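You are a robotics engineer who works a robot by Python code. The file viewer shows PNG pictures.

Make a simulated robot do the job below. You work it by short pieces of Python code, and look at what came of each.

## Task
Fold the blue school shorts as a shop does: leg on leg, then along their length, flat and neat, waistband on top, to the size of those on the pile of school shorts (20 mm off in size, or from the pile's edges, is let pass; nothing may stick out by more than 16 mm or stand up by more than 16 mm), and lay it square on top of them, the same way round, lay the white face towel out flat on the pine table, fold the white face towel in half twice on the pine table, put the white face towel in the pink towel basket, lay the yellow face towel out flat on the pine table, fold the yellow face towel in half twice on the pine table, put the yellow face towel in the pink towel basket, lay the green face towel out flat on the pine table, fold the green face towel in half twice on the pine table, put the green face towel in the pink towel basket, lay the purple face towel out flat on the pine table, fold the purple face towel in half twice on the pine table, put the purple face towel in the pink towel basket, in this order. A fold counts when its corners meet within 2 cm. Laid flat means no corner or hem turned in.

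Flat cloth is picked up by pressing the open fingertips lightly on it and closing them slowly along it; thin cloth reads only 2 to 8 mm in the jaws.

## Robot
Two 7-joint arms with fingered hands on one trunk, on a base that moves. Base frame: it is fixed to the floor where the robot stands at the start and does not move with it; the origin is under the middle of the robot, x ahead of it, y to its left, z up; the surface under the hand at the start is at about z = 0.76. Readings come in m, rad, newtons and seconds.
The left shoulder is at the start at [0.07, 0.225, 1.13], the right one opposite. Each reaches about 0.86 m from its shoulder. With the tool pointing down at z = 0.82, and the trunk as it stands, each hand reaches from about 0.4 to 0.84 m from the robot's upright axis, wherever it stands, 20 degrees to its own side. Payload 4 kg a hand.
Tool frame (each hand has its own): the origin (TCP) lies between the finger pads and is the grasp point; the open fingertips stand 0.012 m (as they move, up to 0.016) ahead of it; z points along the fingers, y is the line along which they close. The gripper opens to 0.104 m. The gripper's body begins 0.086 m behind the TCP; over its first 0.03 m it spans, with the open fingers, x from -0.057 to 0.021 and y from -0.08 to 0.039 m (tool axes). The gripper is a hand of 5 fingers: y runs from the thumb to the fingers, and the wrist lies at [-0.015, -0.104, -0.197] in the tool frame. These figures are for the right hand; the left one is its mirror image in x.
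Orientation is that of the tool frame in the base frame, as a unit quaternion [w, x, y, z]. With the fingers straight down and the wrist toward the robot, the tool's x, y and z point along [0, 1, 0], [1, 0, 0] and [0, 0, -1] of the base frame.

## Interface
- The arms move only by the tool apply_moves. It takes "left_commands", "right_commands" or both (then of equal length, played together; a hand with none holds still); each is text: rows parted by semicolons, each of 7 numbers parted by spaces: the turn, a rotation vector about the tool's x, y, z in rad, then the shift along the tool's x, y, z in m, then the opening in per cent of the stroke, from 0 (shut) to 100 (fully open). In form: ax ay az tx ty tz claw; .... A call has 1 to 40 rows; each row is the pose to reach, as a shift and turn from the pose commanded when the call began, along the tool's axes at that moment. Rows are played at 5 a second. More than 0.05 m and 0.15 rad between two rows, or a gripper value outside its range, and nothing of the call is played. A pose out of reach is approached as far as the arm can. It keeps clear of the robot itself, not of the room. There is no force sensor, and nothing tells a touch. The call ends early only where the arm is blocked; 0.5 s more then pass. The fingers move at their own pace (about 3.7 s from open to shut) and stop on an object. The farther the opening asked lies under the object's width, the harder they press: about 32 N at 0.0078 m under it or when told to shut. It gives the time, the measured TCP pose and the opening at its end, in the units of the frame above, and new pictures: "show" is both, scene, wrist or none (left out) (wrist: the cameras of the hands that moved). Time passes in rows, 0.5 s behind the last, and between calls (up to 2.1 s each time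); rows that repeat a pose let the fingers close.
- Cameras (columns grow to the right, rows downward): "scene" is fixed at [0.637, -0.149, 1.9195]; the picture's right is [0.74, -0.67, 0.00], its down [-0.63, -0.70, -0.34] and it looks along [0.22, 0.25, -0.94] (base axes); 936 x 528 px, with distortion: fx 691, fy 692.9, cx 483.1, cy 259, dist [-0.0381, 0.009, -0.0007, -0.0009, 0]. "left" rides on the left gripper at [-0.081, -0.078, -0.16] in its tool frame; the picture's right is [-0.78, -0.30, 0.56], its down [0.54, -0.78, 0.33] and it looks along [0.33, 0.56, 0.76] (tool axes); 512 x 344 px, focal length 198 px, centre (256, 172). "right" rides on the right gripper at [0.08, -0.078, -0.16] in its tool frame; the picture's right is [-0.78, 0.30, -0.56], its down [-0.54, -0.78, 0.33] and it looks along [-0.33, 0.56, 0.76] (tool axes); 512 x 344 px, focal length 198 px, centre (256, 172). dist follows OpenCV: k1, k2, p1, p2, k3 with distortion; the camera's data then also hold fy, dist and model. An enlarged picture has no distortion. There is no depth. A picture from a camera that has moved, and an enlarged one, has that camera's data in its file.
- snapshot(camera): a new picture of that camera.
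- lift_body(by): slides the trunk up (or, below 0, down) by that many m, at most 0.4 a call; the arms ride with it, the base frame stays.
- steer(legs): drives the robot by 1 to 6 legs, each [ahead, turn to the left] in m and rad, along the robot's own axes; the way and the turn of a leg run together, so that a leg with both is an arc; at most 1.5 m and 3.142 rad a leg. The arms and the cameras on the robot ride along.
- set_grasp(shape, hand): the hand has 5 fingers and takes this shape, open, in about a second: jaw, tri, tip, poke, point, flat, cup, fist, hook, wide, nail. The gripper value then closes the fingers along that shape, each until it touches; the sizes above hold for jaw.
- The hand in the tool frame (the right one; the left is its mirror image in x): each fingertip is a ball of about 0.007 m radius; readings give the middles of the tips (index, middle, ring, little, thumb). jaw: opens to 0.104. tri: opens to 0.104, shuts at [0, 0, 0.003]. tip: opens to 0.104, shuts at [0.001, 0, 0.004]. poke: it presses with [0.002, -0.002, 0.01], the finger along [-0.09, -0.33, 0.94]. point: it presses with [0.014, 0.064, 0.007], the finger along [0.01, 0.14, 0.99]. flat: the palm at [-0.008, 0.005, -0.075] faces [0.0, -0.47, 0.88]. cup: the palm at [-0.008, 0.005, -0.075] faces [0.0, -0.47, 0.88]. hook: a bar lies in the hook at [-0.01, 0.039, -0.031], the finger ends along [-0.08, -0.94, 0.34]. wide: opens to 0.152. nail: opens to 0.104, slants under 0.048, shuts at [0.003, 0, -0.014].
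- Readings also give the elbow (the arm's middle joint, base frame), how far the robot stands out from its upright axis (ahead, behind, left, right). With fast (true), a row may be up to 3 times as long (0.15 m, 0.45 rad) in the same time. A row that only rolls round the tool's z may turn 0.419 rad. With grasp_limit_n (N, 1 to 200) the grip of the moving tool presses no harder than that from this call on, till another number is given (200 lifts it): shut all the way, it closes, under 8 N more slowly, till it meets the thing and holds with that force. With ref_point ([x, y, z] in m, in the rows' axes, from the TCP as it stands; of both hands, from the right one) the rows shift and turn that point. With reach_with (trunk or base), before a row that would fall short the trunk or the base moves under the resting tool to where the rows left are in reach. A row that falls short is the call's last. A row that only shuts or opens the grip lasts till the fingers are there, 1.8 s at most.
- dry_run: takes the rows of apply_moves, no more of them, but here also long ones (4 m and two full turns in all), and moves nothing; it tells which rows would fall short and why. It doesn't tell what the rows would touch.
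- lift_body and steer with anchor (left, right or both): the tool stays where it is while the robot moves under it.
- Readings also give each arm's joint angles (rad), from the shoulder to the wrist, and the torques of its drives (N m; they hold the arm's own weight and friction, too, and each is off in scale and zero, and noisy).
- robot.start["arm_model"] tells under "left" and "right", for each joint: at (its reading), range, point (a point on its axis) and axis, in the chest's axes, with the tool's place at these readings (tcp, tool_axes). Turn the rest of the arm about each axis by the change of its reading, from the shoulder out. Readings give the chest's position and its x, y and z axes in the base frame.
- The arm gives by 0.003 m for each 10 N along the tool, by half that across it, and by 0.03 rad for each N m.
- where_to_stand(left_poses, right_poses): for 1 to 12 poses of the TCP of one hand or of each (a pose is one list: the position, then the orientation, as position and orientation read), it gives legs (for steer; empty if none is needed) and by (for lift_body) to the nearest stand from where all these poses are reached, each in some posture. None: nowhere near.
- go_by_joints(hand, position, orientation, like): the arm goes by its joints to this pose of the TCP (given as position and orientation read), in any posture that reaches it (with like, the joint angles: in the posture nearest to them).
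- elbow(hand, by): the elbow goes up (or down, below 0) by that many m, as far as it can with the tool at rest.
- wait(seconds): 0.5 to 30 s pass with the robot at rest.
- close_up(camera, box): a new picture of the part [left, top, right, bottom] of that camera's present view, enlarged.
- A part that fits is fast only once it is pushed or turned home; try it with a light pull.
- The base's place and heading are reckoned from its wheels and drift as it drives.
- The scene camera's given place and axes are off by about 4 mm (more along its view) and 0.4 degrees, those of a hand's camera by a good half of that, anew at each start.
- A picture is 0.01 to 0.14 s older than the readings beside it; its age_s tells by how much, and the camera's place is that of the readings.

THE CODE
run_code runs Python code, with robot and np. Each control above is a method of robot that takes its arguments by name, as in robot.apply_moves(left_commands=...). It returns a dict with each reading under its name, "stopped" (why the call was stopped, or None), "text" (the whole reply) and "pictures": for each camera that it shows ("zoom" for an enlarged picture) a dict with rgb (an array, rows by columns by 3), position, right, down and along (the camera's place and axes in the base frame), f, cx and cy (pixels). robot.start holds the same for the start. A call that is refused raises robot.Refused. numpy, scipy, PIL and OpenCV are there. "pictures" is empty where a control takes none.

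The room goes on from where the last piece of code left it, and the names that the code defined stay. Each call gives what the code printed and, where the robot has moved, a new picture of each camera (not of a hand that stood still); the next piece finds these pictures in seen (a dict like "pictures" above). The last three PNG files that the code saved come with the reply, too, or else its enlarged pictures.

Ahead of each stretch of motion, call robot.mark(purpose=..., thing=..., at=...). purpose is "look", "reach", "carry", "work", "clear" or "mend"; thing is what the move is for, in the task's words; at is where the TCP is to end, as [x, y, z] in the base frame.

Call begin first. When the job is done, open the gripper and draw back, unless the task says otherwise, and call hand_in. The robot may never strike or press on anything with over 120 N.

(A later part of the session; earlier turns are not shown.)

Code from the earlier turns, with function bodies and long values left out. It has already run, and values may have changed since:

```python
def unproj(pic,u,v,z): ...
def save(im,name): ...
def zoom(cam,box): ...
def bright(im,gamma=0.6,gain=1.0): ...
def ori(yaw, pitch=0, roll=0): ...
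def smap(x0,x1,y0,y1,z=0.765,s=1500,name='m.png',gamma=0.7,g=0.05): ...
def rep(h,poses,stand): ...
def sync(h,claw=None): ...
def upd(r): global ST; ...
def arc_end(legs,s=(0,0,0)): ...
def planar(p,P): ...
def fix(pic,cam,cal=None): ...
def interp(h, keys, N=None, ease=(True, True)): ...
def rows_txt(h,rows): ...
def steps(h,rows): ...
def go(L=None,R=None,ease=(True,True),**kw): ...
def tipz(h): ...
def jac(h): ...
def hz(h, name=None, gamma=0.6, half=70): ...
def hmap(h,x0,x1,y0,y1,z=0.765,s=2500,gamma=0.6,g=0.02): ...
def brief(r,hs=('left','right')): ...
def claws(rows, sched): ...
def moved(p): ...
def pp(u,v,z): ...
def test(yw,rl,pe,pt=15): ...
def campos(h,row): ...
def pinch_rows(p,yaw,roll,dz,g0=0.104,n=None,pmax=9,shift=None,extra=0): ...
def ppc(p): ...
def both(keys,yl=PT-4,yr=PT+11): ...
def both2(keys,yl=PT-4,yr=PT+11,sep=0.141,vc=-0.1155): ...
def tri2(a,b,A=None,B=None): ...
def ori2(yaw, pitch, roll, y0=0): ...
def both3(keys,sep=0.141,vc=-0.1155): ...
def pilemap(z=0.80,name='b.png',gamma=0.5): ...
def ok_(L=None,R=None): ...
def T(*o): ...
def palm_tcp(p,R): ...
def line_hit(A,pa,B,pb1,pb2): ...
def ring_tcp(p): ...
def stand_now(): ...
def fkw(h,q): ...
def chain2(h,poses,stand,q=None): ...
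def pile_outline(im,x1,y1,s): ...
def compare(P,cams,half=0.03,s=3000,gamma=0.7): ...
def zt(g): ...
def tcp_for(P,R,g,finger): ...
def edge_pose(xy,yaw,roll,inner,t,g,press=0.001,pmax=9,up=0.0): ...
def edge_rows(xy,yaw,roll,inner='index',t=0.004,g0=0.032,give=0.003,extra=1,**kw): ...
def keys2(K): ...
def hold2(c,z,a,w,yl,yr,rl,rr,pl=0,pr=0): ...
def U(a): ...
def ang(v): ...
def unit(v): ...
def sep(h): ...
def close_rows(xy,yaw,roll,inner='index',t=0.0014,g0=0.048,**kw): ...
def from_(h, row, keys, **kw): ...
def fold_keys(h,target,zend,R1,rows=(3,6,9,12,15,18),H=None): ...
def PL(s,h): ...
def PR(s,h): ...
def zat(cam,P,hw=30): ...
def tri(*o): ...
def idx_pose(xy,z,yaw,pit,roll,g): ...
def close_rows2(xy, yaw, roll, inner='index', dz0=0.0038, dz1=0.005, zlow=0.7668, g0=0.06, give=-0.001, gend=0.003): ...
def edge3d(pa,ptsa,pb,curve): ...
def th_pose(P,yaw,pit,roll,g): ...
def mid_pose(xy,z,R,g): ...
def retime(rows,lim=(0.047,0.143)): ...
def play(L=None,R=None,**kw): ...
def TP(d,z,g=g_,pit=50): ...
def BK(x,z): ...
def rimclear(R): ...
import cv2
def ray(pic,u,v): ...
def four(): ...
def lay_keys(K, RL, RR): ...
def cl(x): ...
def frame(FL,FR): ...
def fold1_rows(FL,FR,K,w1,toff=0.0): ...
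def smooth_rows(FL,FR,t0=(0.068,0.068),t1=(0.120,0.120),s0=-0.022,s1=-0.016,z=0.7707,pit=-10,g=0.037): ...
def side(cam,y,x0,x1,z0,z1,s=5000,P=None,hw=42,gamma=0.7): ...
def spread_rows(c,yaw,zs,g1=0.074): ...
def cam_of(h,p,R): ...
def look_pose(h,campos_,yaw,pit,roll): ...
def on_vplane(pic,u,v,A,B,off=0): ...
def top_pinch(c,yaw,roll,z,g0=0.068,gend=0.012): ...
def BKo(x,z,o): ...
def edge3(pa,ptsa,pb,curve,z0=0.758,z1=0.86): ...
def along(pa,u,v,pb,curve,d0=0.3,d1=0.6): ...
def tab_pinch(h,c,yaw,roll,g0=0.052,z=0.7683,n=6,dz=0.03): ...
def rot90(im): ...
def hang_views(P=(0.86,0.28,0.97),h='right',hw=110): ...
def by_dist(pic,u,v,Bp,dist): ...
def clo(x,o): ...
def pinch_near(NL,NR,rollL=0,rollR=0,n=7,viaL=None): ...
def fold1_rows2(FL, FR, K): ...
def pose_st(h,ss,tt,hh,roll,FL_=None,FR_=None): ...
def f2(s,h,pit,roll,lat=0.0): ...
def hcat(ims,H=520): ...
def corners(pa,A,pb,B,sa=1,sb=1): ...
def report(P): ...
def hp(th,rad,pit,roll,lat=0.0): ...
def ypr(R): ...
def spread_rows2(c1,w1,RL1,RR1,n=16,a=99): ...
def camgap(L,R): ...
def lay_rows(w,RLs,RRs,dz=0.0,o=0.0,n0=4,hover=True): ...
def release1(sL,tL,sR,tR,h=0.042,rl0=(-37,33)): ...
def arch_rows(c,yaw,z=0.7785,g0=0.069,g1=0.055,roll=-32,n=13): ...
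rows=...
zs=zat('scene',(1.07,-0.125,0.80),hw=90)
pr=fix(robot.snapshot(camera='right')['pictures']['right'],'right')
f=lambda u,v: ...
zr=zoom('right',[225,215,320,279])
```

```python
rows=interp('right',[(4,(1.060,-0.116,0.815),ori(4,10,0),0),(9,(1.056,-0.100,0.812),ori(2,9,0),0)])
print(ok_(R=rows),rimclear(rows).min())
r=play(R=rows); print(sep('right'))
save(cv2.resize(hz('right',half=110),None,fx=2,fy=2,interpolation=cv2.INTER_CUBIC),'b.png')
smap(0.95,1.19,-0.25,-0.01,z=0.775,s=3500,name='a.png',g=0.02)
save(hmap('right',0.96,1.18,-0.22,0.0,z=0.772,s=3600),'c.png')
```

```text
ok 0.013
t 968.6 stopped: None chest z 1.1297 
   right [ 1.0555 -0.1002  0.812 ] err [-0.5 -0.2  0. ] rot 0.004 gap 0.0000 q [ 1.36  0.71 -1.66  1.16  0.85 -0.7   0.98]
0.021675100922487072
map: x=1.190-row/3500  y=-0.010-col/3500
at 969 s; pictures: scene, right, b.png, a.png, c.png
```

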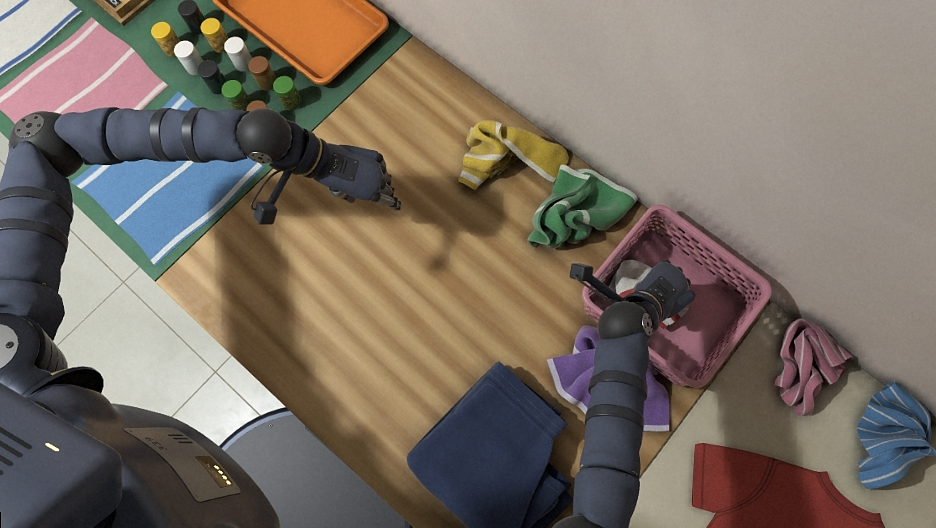

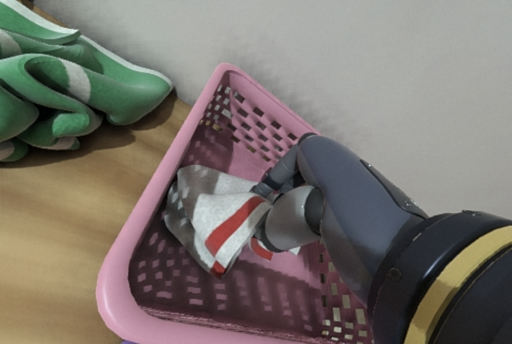

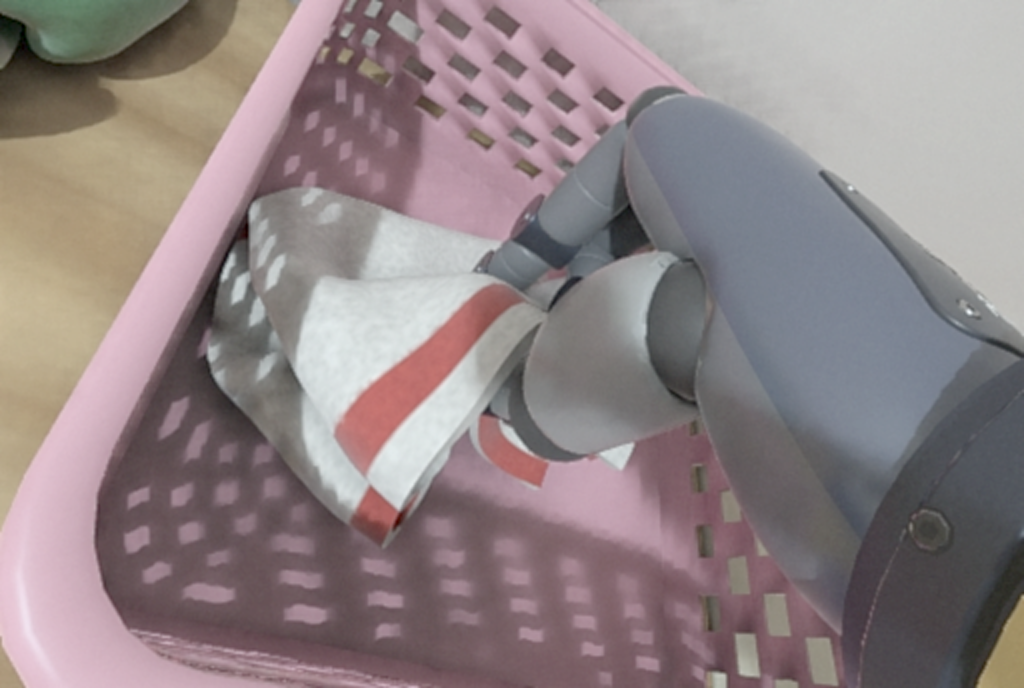

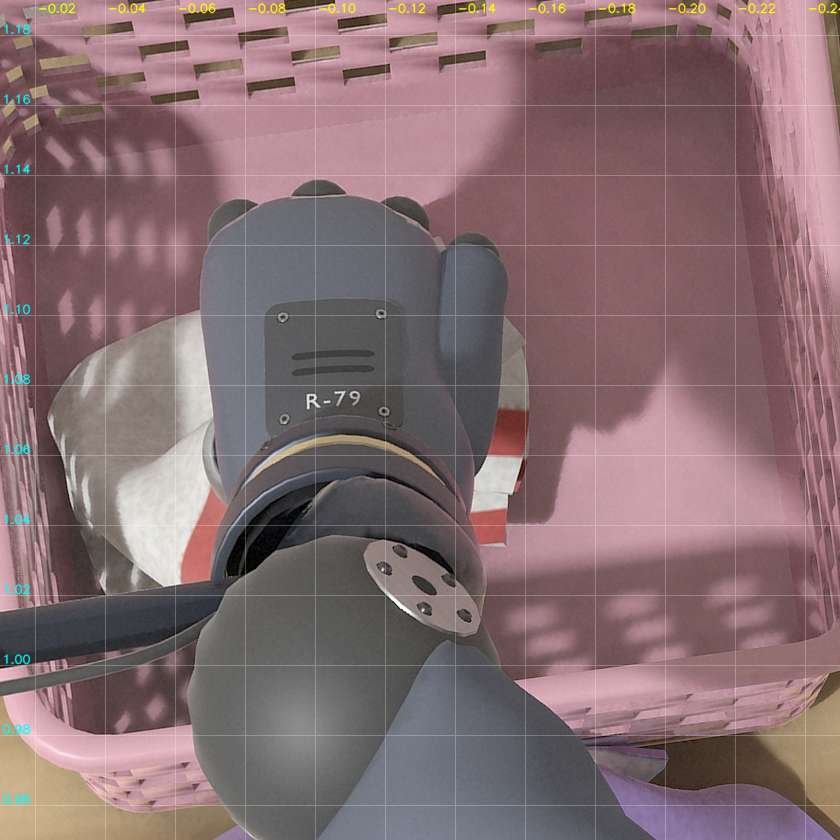

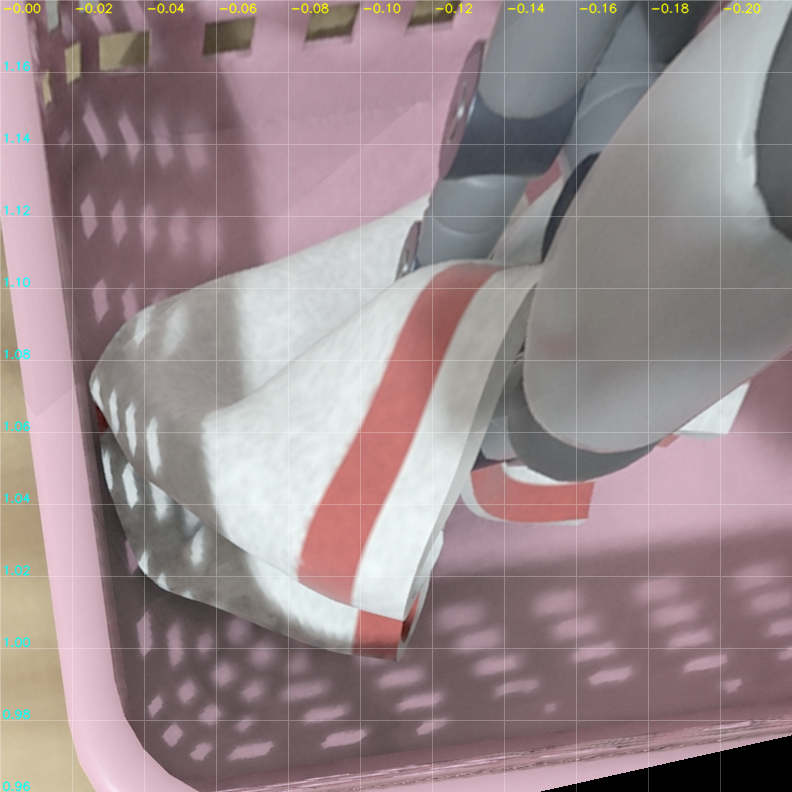

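```python
rows=interp('right',[(3,(1.060,-0.103,0.803),ori(3,10,0),0),(8,(1.076,-0.114,0.803),ori(5,14,0),0),(11,(1.076,-0.115,0.810),ori(7,15,0),0)])
print(ok_(R=rows),rimclear(rows).min())
r=play(R=rows); print(sep('right'))
save(cv2.resize(hz('right',half=110),None,fx=2,fy=2,interpolation=cv2.INTER_CUBIC),'b.png')
smap(0.95,1.19,-0.25,-0.01,z=0.775,s=3500,name='a.png',g=0.02)
```

```text
ok 0.009
t 971.3 stopped: None chest z 1.1297 
   right [ 1.0756 -0.1151  0.8098] err [-0.4 -0.1 -0.2] rot 0.007 gap 0.0000 q [ 1.33  0.73 -1.65  1.1   0.8  -0.52  0.91]
0.020514872653760244
map: x=1.190-row/3500  y=-0.010-col/3500
at 971 s; pictures: scene, right, b.png, a.png
```

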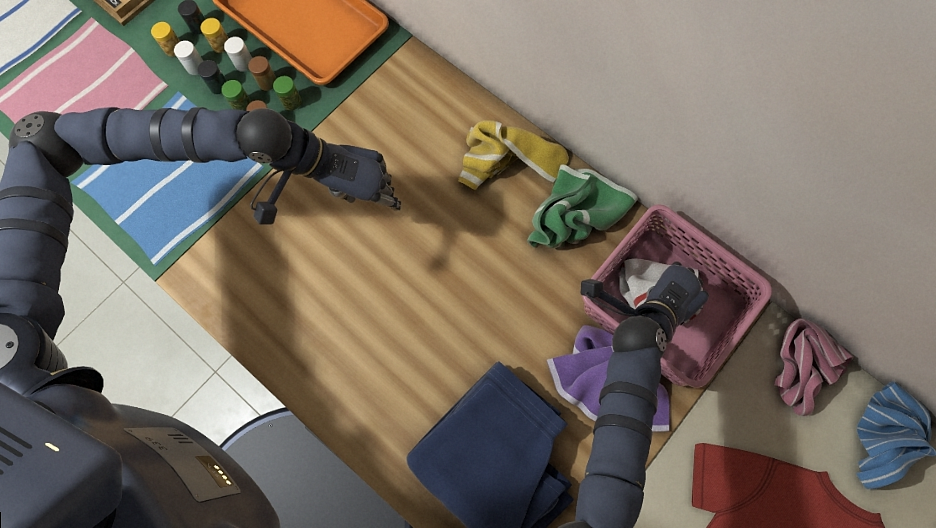

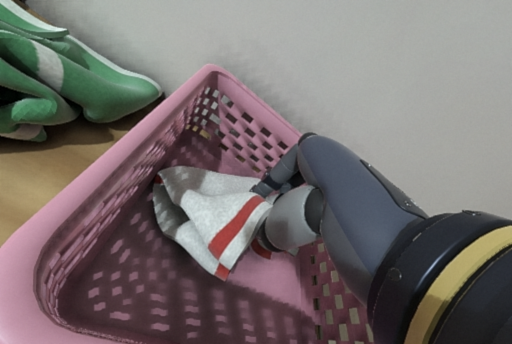

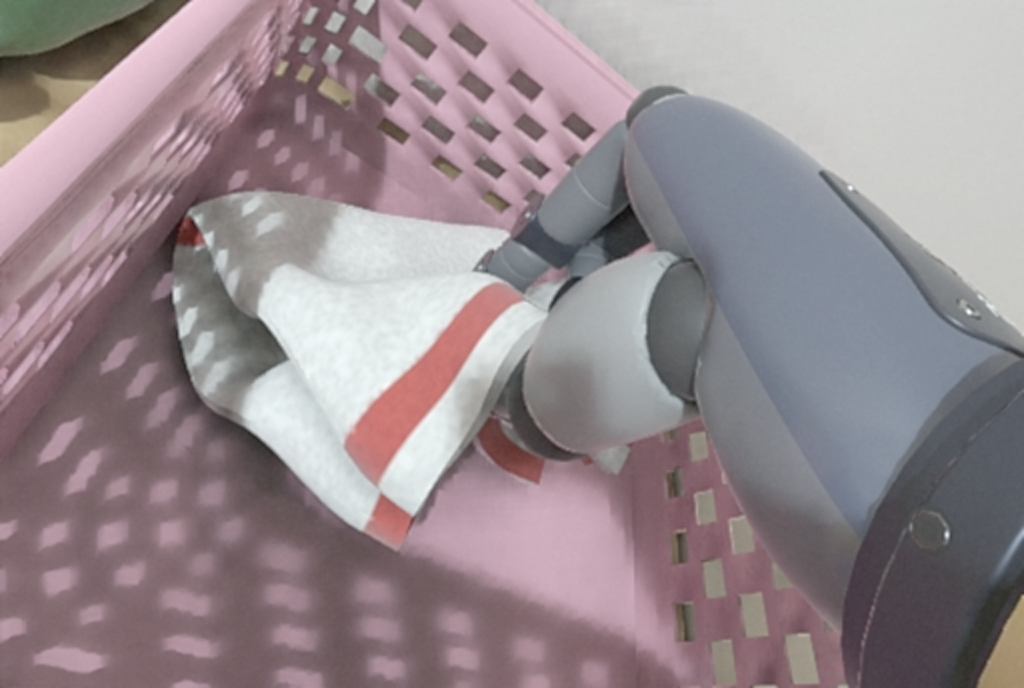

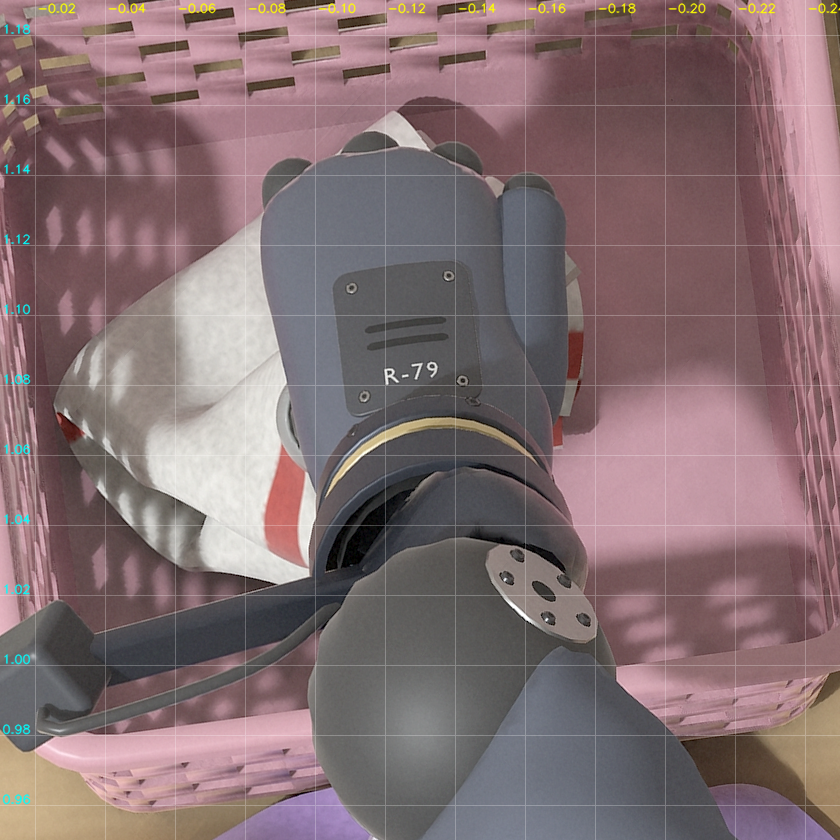

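```python
for yw_,pit in ((-15,32),(-25,32),(-35,32),(-25,22),(-35,40)):
    rows=interp('right',[(5,(1.095,-0.105,0.86),ori(-2,20,0),0),(11,(1.128,-0.122,0.868),ori(yw_,pit,0),0),(14,(1.128,-0.122,0.842),ori(yw_,pit,0),0)])
    print(yw_,pit,ok_(R=rows),rimclear(rows).min(), cam_of('right',rows[-1][0],rows[-1][1])['position'].round(3))
```

```text
-15 32 ok 0.019 [ 1.003 -0.006  0.936]
-25 32 ok 0.019 [1.025 0.014 0.936]
-35 32 ok 0.019 [1.05  0.03  0.936]
-25 22 ok 0.018 [1.042 0.006 0.961]
-35 40 ok 0.019 [1.041 0.037 0.914]
at 971 s; pictures: scene
```

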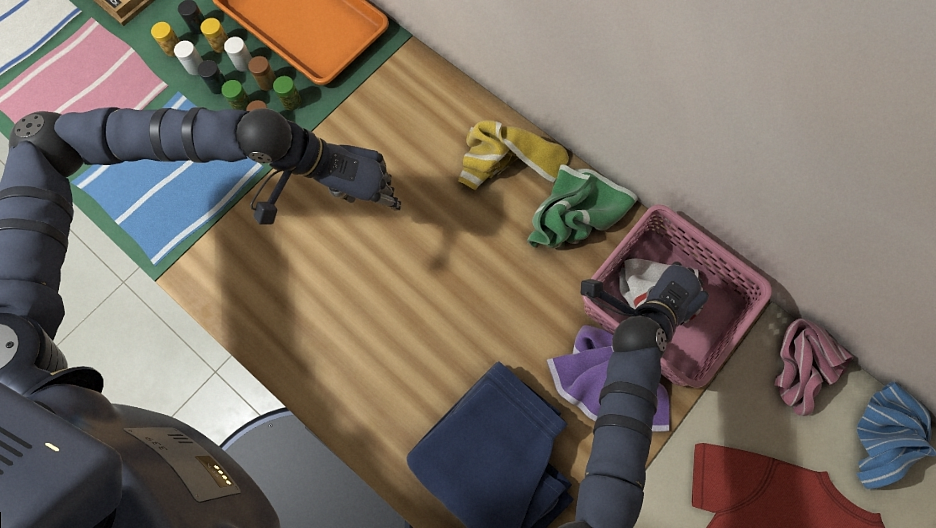

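```python
rows=interp('right',[(5,(1.088,-0.108,0.858),ori(2,20,0),0),(12,(1.126,-0.124,0.866),ori(-25,32,0),0)])
r=play(R=rows); print(sep('right'))
save(cv2.resize(hz('right',half=110),None,fx=2,fy=2,interpolation=cv2.INTER_CUBIC),'b.png')
zs=zat('scene',(1.09,-0.11,0.82),hw=90); save(bright(zs['rgb'],0.8),'a.png')
zl=zat('left',(1.12,-0.11,0.85),hw=45); save(cv2.resize(bright(zl['rgb'],0.7),None,fx=2,fy=2,interpolation=cv2.INTER_CUBIC),'c.png')
```

```text
t 974.1 stopped: None chest z 1.1284 
   right [ 1.1255 -0.1237  0.8662] err [-0.5  0.3  0.2] rot 0.004 gap 0.0000 q [ 1.3   0.51 -1.54  0.97  0.16 -1.02  1.61]
0.019584943196241343
at 974 s; pictures: scene, right, b.png, a.png, c.png
```

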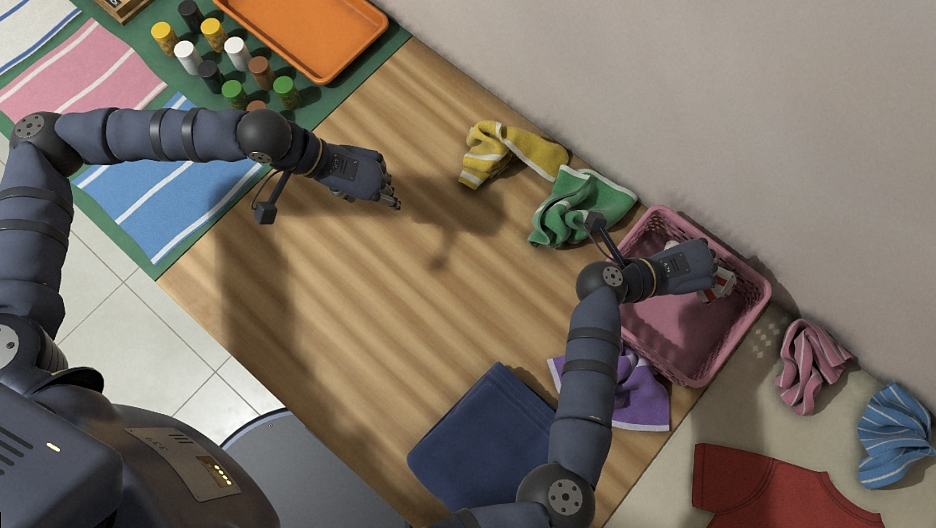

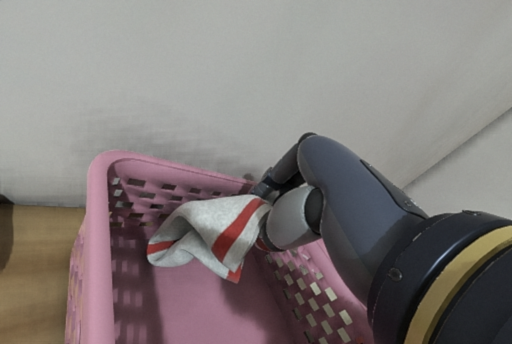

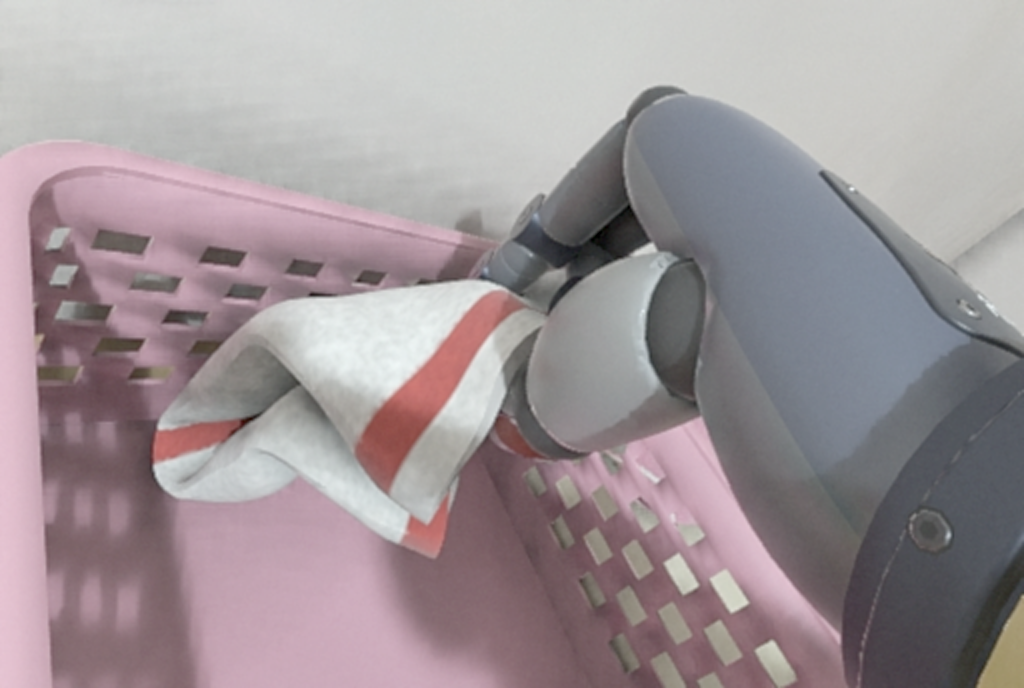

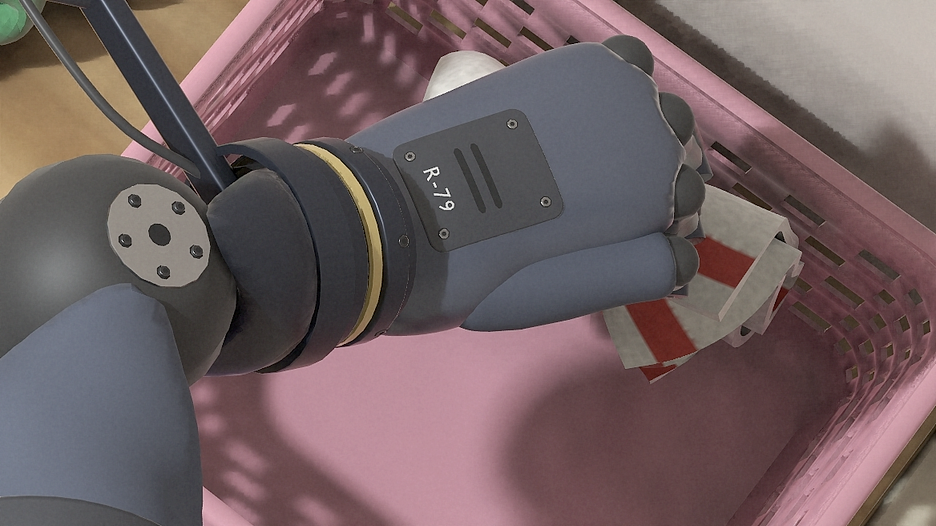

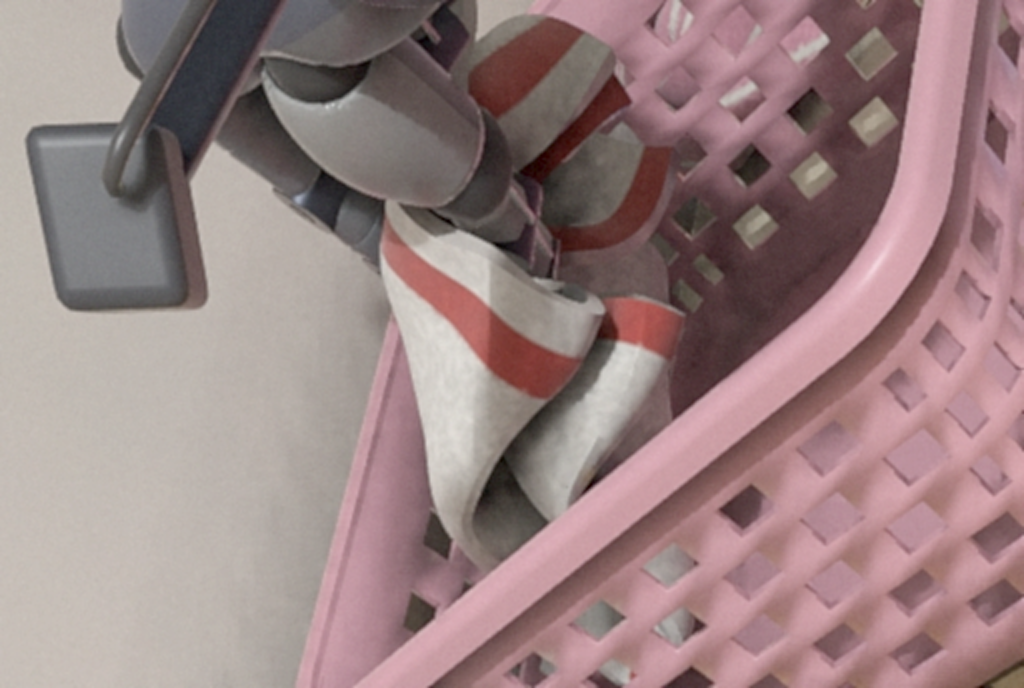

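```python
pr=fix(robot.snapshot(camera='right')['pictures']['right'],'right')
f=lambda u,v:(262-163.7+u/3.127,105+v/3.127)
print(tri((zs,440,58),(pr,*f(157,428))))
```

```text
(array([ 1.1375, -0.0562,  0.7971]), np.float64(0.008163803985759388))
at 974 s; pictures: none, as the robot has not moved
```

```python
rows=interp('right',[(4,(1.124,-0.125,0.838),ori(-25,32,0),0),(8,(1.104,-0.129,0.827),ori(-13,26,0),0),(12,(1.086,-0.133,0.816),ori(-1,19,0),0),(16,(1.075,-0.134,0.809),ori(7,15,0),0)])
print(ok_(R=rows),rimclear(rows).min())
r=play(R=rows); print(sep('right'))
save(cv2.resize(hz('right',half=110),None,fx=2,fy=2,interpolation=cv2.INTER_CUBIC),'b.png')
smap(0.95,1.19,-0.25,-0.01,z=0.775,s=3500,name='a.png',g=0.02)
```

```text
ok 0.014
t 978.1 stopped: None chest z 1.129 
   right [ 1.0745 -0.1334  0.8092] err [-0.5  0.6  0.2] rot 0.003 gap 0.0000 q [ 1.36  0.76 -1.71  1.1   0.86 -0.47  0.89]
0.020681634364817496
map: x=1.190-row/3500  y=-0.010-col/3500
at 978 s; pictures: scene, right, b.png, a.png
```

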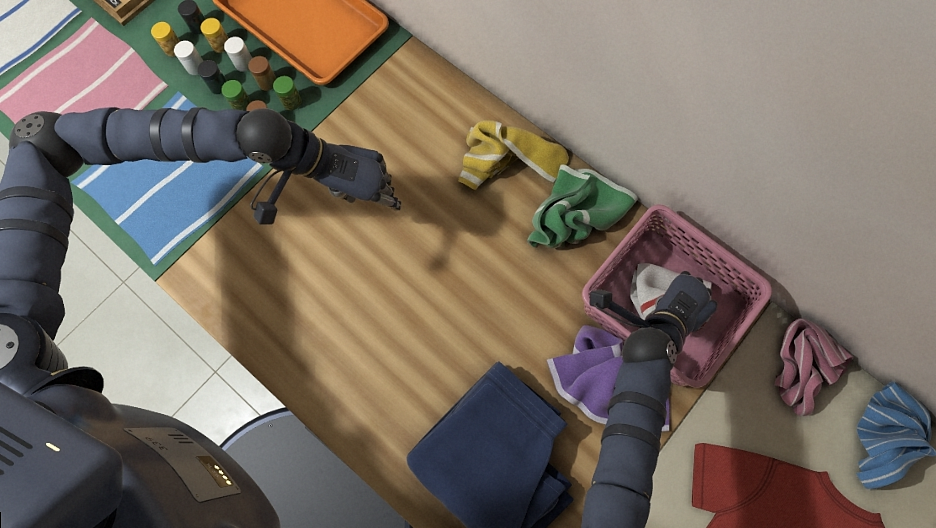

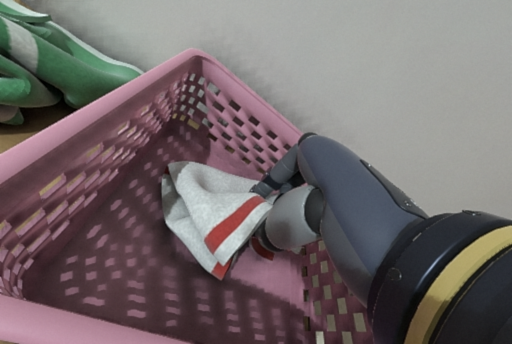

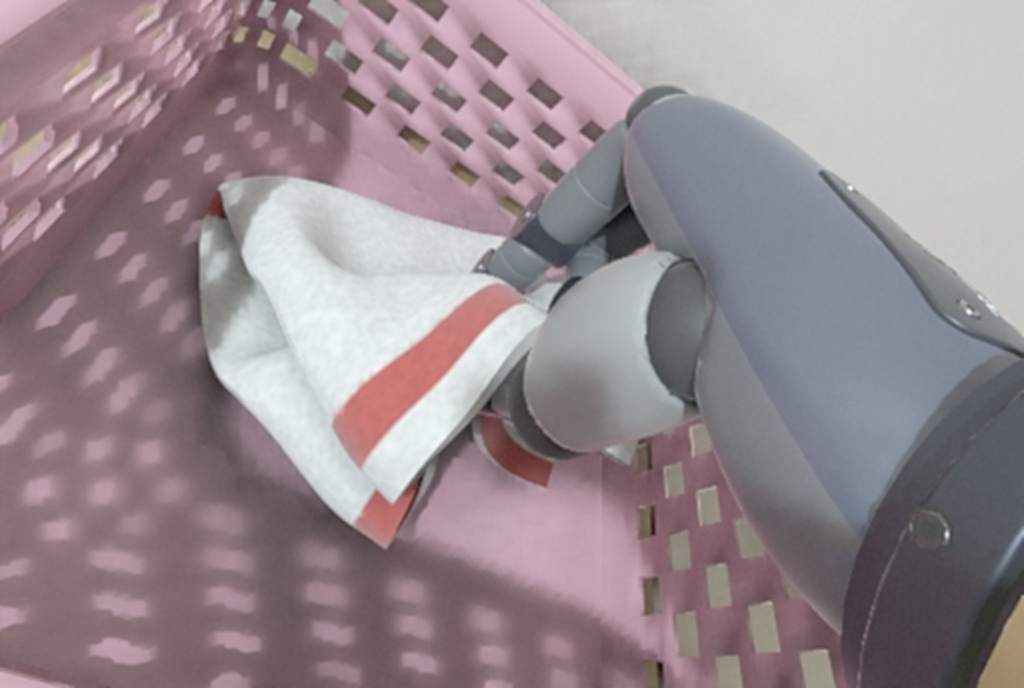

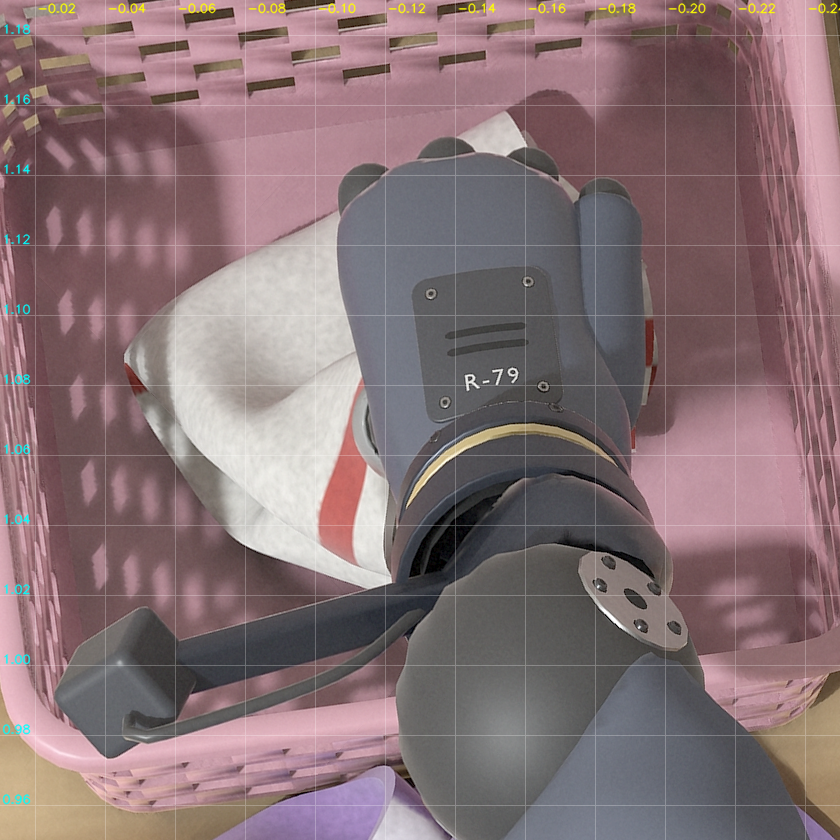

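```python
rows=interp('right',[(4,(1.078,-0.132,0.821),ori(-8,16,0),0),(8,(1.078,-0.132,0.820),ori(-21,16,0),0),(12,(1.073,-0.132,0.809),ori(-19,15,0),0)])
print(ok_(R=rows),rimclear(rows).min())
r=play(R=rows); print(sep('right'))
save(cv2.resize(hz('right',half=110),None,fx=2,fy=2,interpolation=cv2.INTER_CUBIC),'b.png')
smap(0.95,1.19,-0.25,-0.01,z=0.775,s=3500,name='a.png',g=0.02)
```

```text
ok 0.015
t 981.1 stopped: None chest z 1.1284 
   right [ 1.0722 -0.1321  0.8085] err [-0.8 -0.1 -0.5] rot 0.001 gap 0.0000 q [ 1.32  0.65 -1.63  1.12  0.53 -0.94  1.43]
0.020382345301755634
map: x=1.190-row/3500  y=-0.010-col/3500
at 981 s; pictures: scene, right, b.png, a.png
```

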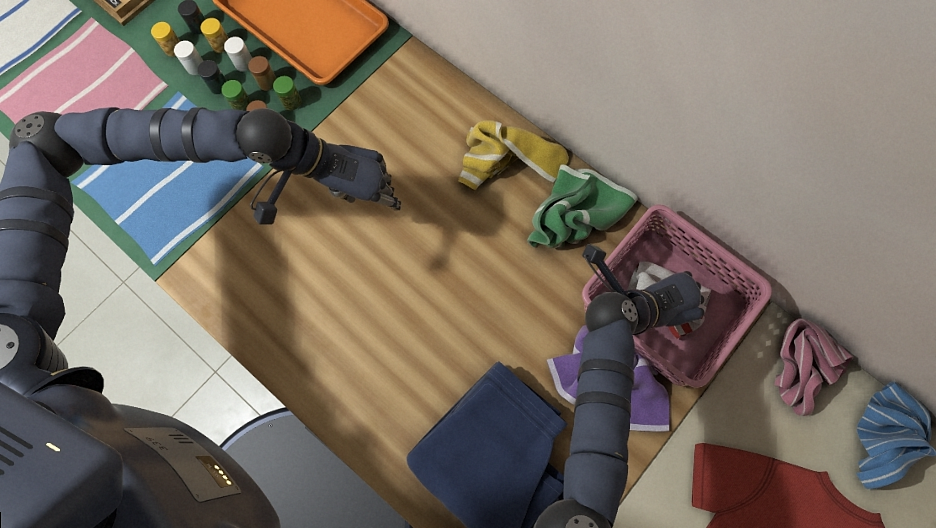

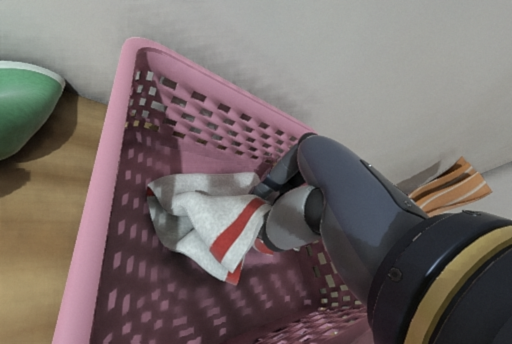

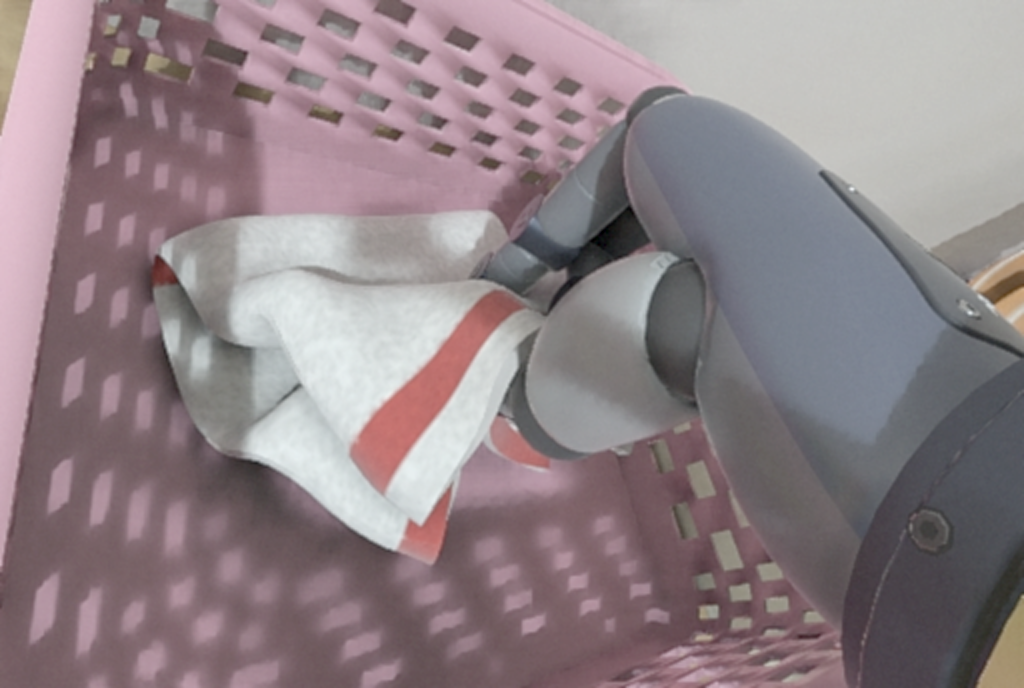

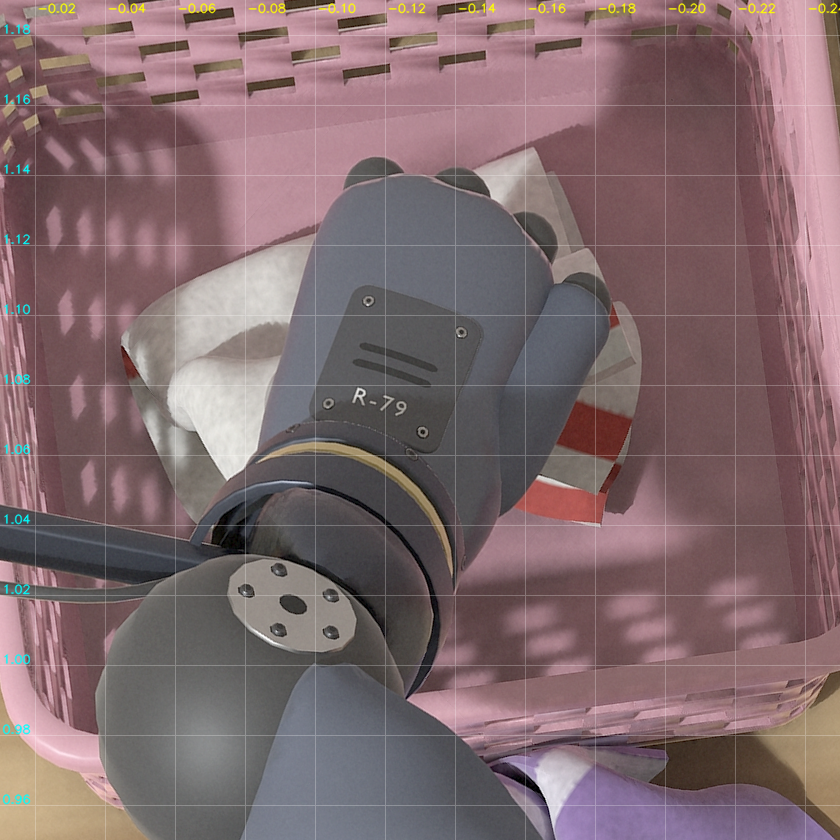

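```python
rows=interp('right',[(5,(1.074,-0.136,0.813),ori(4,16,0),0),(10,(1.070,-0.139,0.809),ori(24,16,0),0)])
print(ok_(R=rows),rimclear(rows).min())
r=play(R=rows); print(sep('right'))
save(cv2.resize(hz('right',half=110),None,fx=2,fy=2,interpolation=cv2.INTER_CUBIC),'b.png')
smap(0.95,1.19,-0.25,-0.01,z=0.775,s=3500,name='a.png',g=0.02)
```

```text
ok 0.013
t 983.5 stopped: None chest z 1.1288 
   right [ 1.0696 -0.139   0.8085] err [-0.4  0.  -0.5] rot 0.005 gap 0.0000 q [ 1.36  0.79 -1.75  0.99  1.79 -0.3  -0.19]
0.019695938667654303
map: x=1.190-row/3500  y=-0.010-col/3500
at 984 s; pictures: scene, right, b.png, a.png
```

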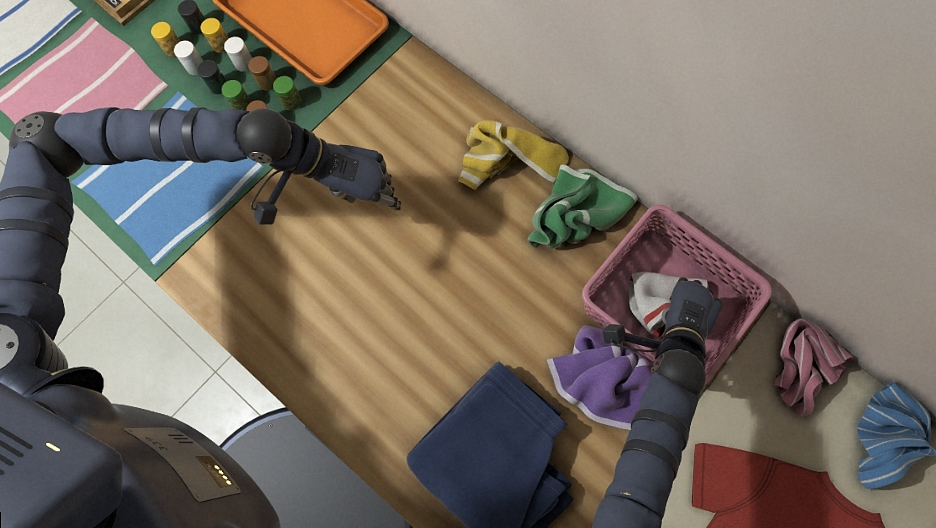

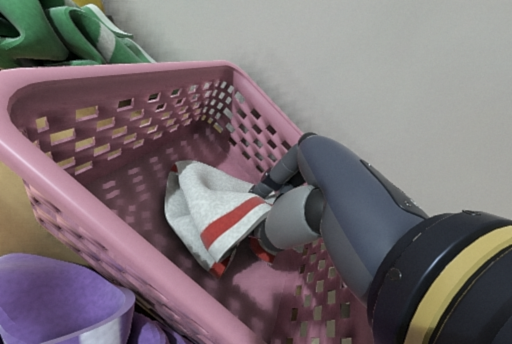

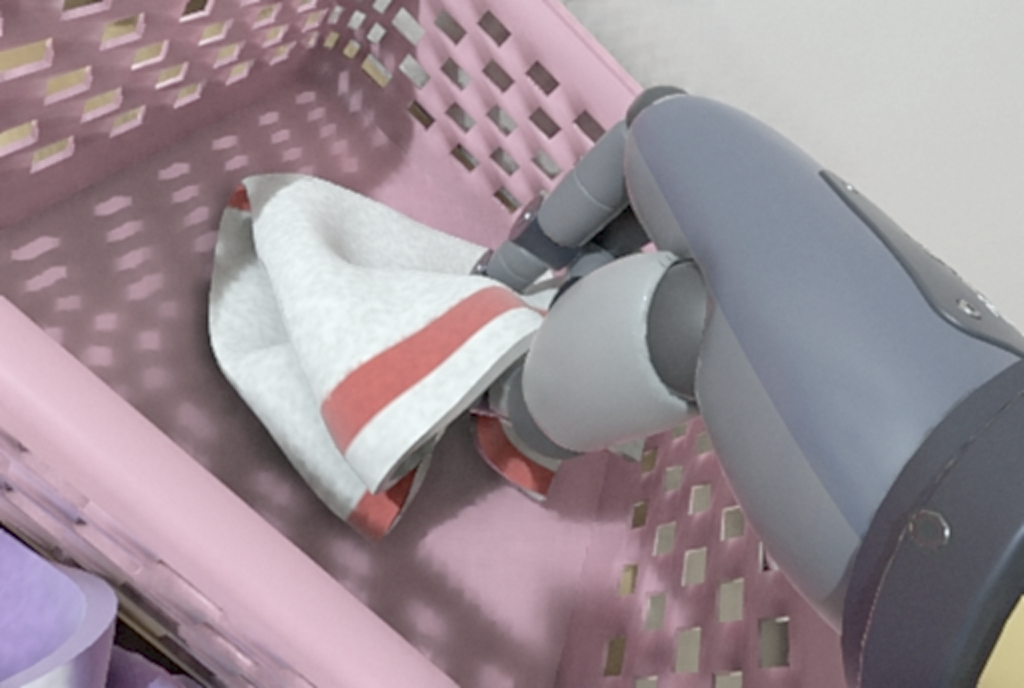

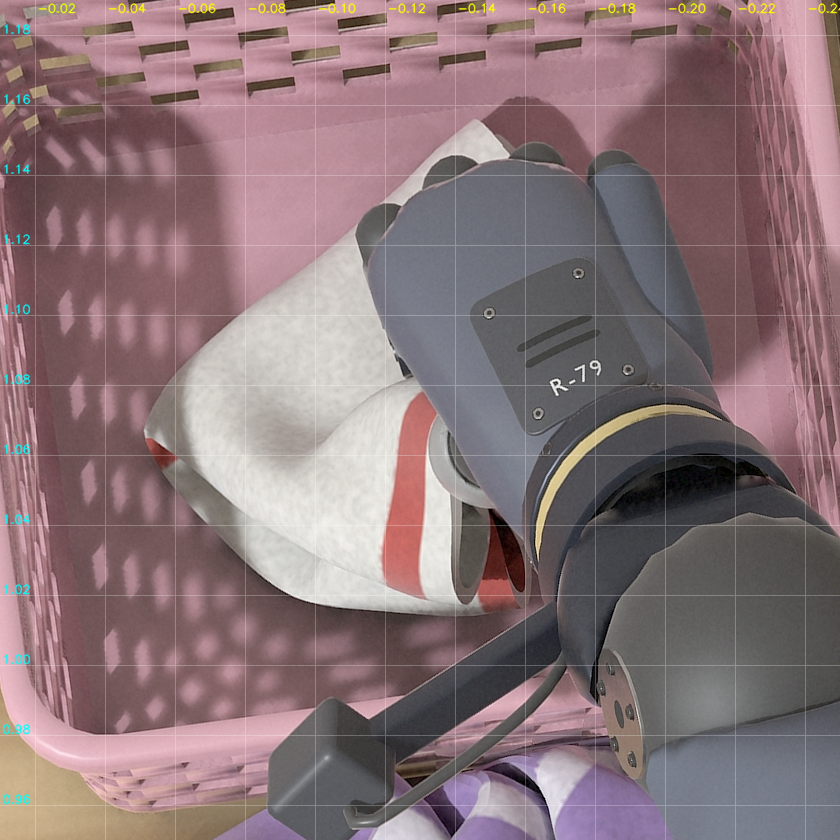

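```python
import inspect
smap(0.93,1.21,-0.29,0.03,z=0.775,s=2500,name='a.png',g=0.02)
im=hmap('right',0.95,1.19,-0.26,0.0,z=0.772,s=2500)
save(im,'b.png')
p=robot.snapshot(camera='right')['pictures']['right']
save(cv2.resize(bright(p['rgb'],0.7),None,fx=2,fy=2,interpolation=cv2.INTER_CUBIC),'c.png')
tipz('right'); print(sep('right'))
```

```text
map: x=1.210-row/2500  y=0.030-col/2500
   right tips [[1.0728, -0.1358, 0.8052], [1.057, -0.1549, 0.8637], [1.0589, -0.1713, 0.8705], [1.0614, -0.1516, 0.8021]]
0.019695938667654303
at 984 s; pictures: a.png, b.png, c.png
```

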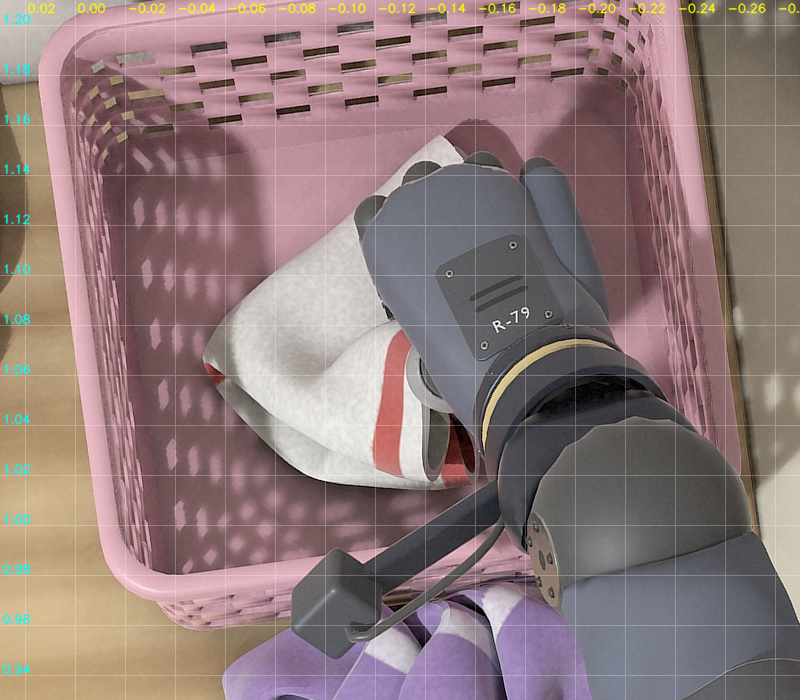

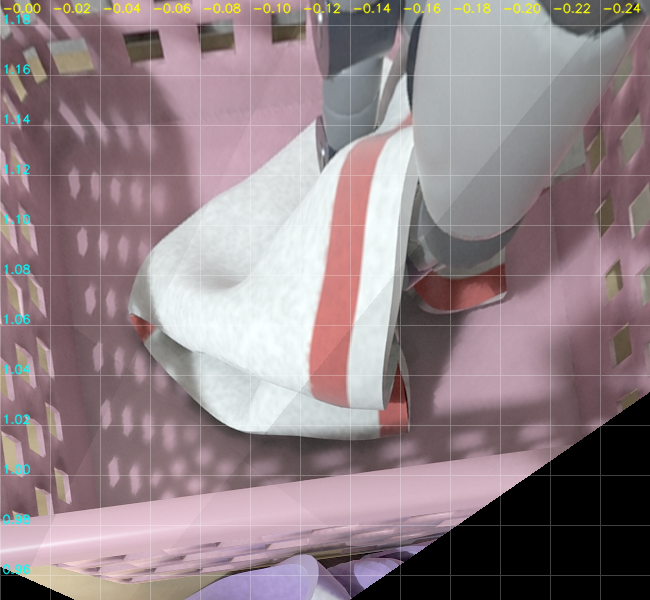

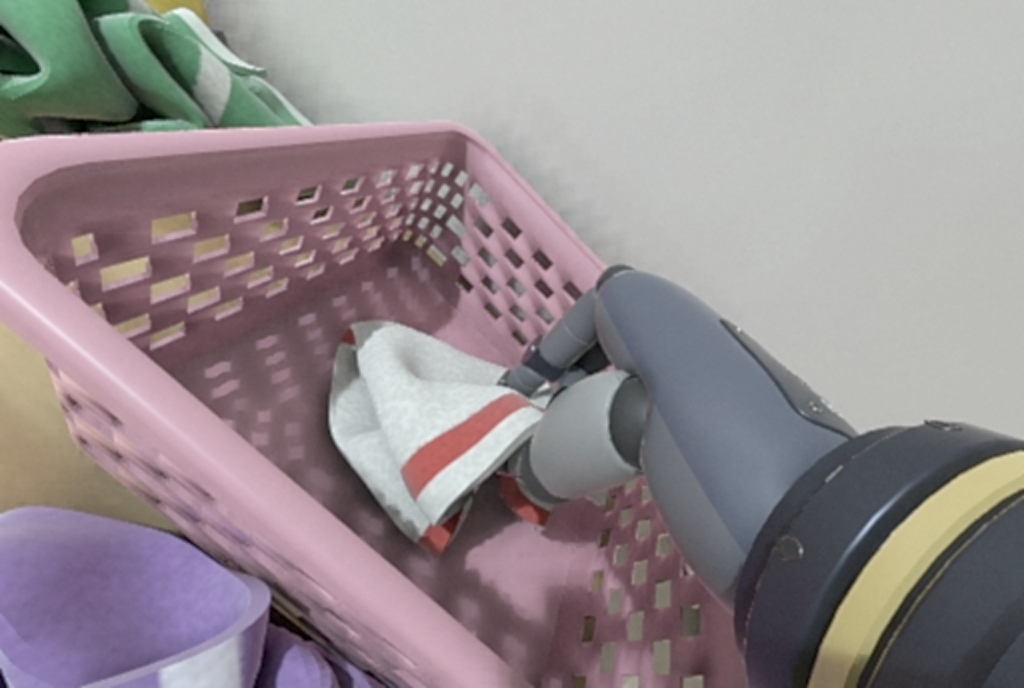

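```python
robot.mark(purpose='carry',thing='white face towel',at=[1.072,-0.134,0.809])
rows=interp('right',[(4,(1.096,-0.131,0.836),ori(10,25,0),0),(9,(1.125,-0.124,0.860),ori(-14,32,0),0)])
print(rimclear(rows))
play(R=rows,grasp_limit_n=18)
smap(0.93,1.21,-0.29,0.03,z=0.78,s=2500,name='a.png',g=0.02)
p=robot.snapshot(camera='right')['pictures']['right']
save(cv2.resize(bright(p['rgb'],0.7),None,fx=2,fy=2,interpolation=cv2.INTER_CUBIC),'c.png')
tipz('right'); print(sep('right'))
```

```text
[0.015 0.019 0.024 0.029 0.034 0.04  0.047 0.053 0.055]
t 986.1 stopped: None chest z 1.1301 
   right [ 1.1244 -0.1243  0.8597] err [-0.6 -0.3 -0.3] rot 0.004 gap 0.0000 q [ 1.17  0.6  -1.32  1.05  0.06 -0.83  1.44]
map: x=1.210-row/2500  y=0.030-col/2500
   right tips [[1.1291, -0.1231, 0.857], [1.0908, -0.1256, 0.9079], [1.0807, -0.1393, 0.9132], [1.1123, -0.1337, 0.8509]]
0.020768726489604507
at 986 s; pictures: scene, right, a.png, c.png
```

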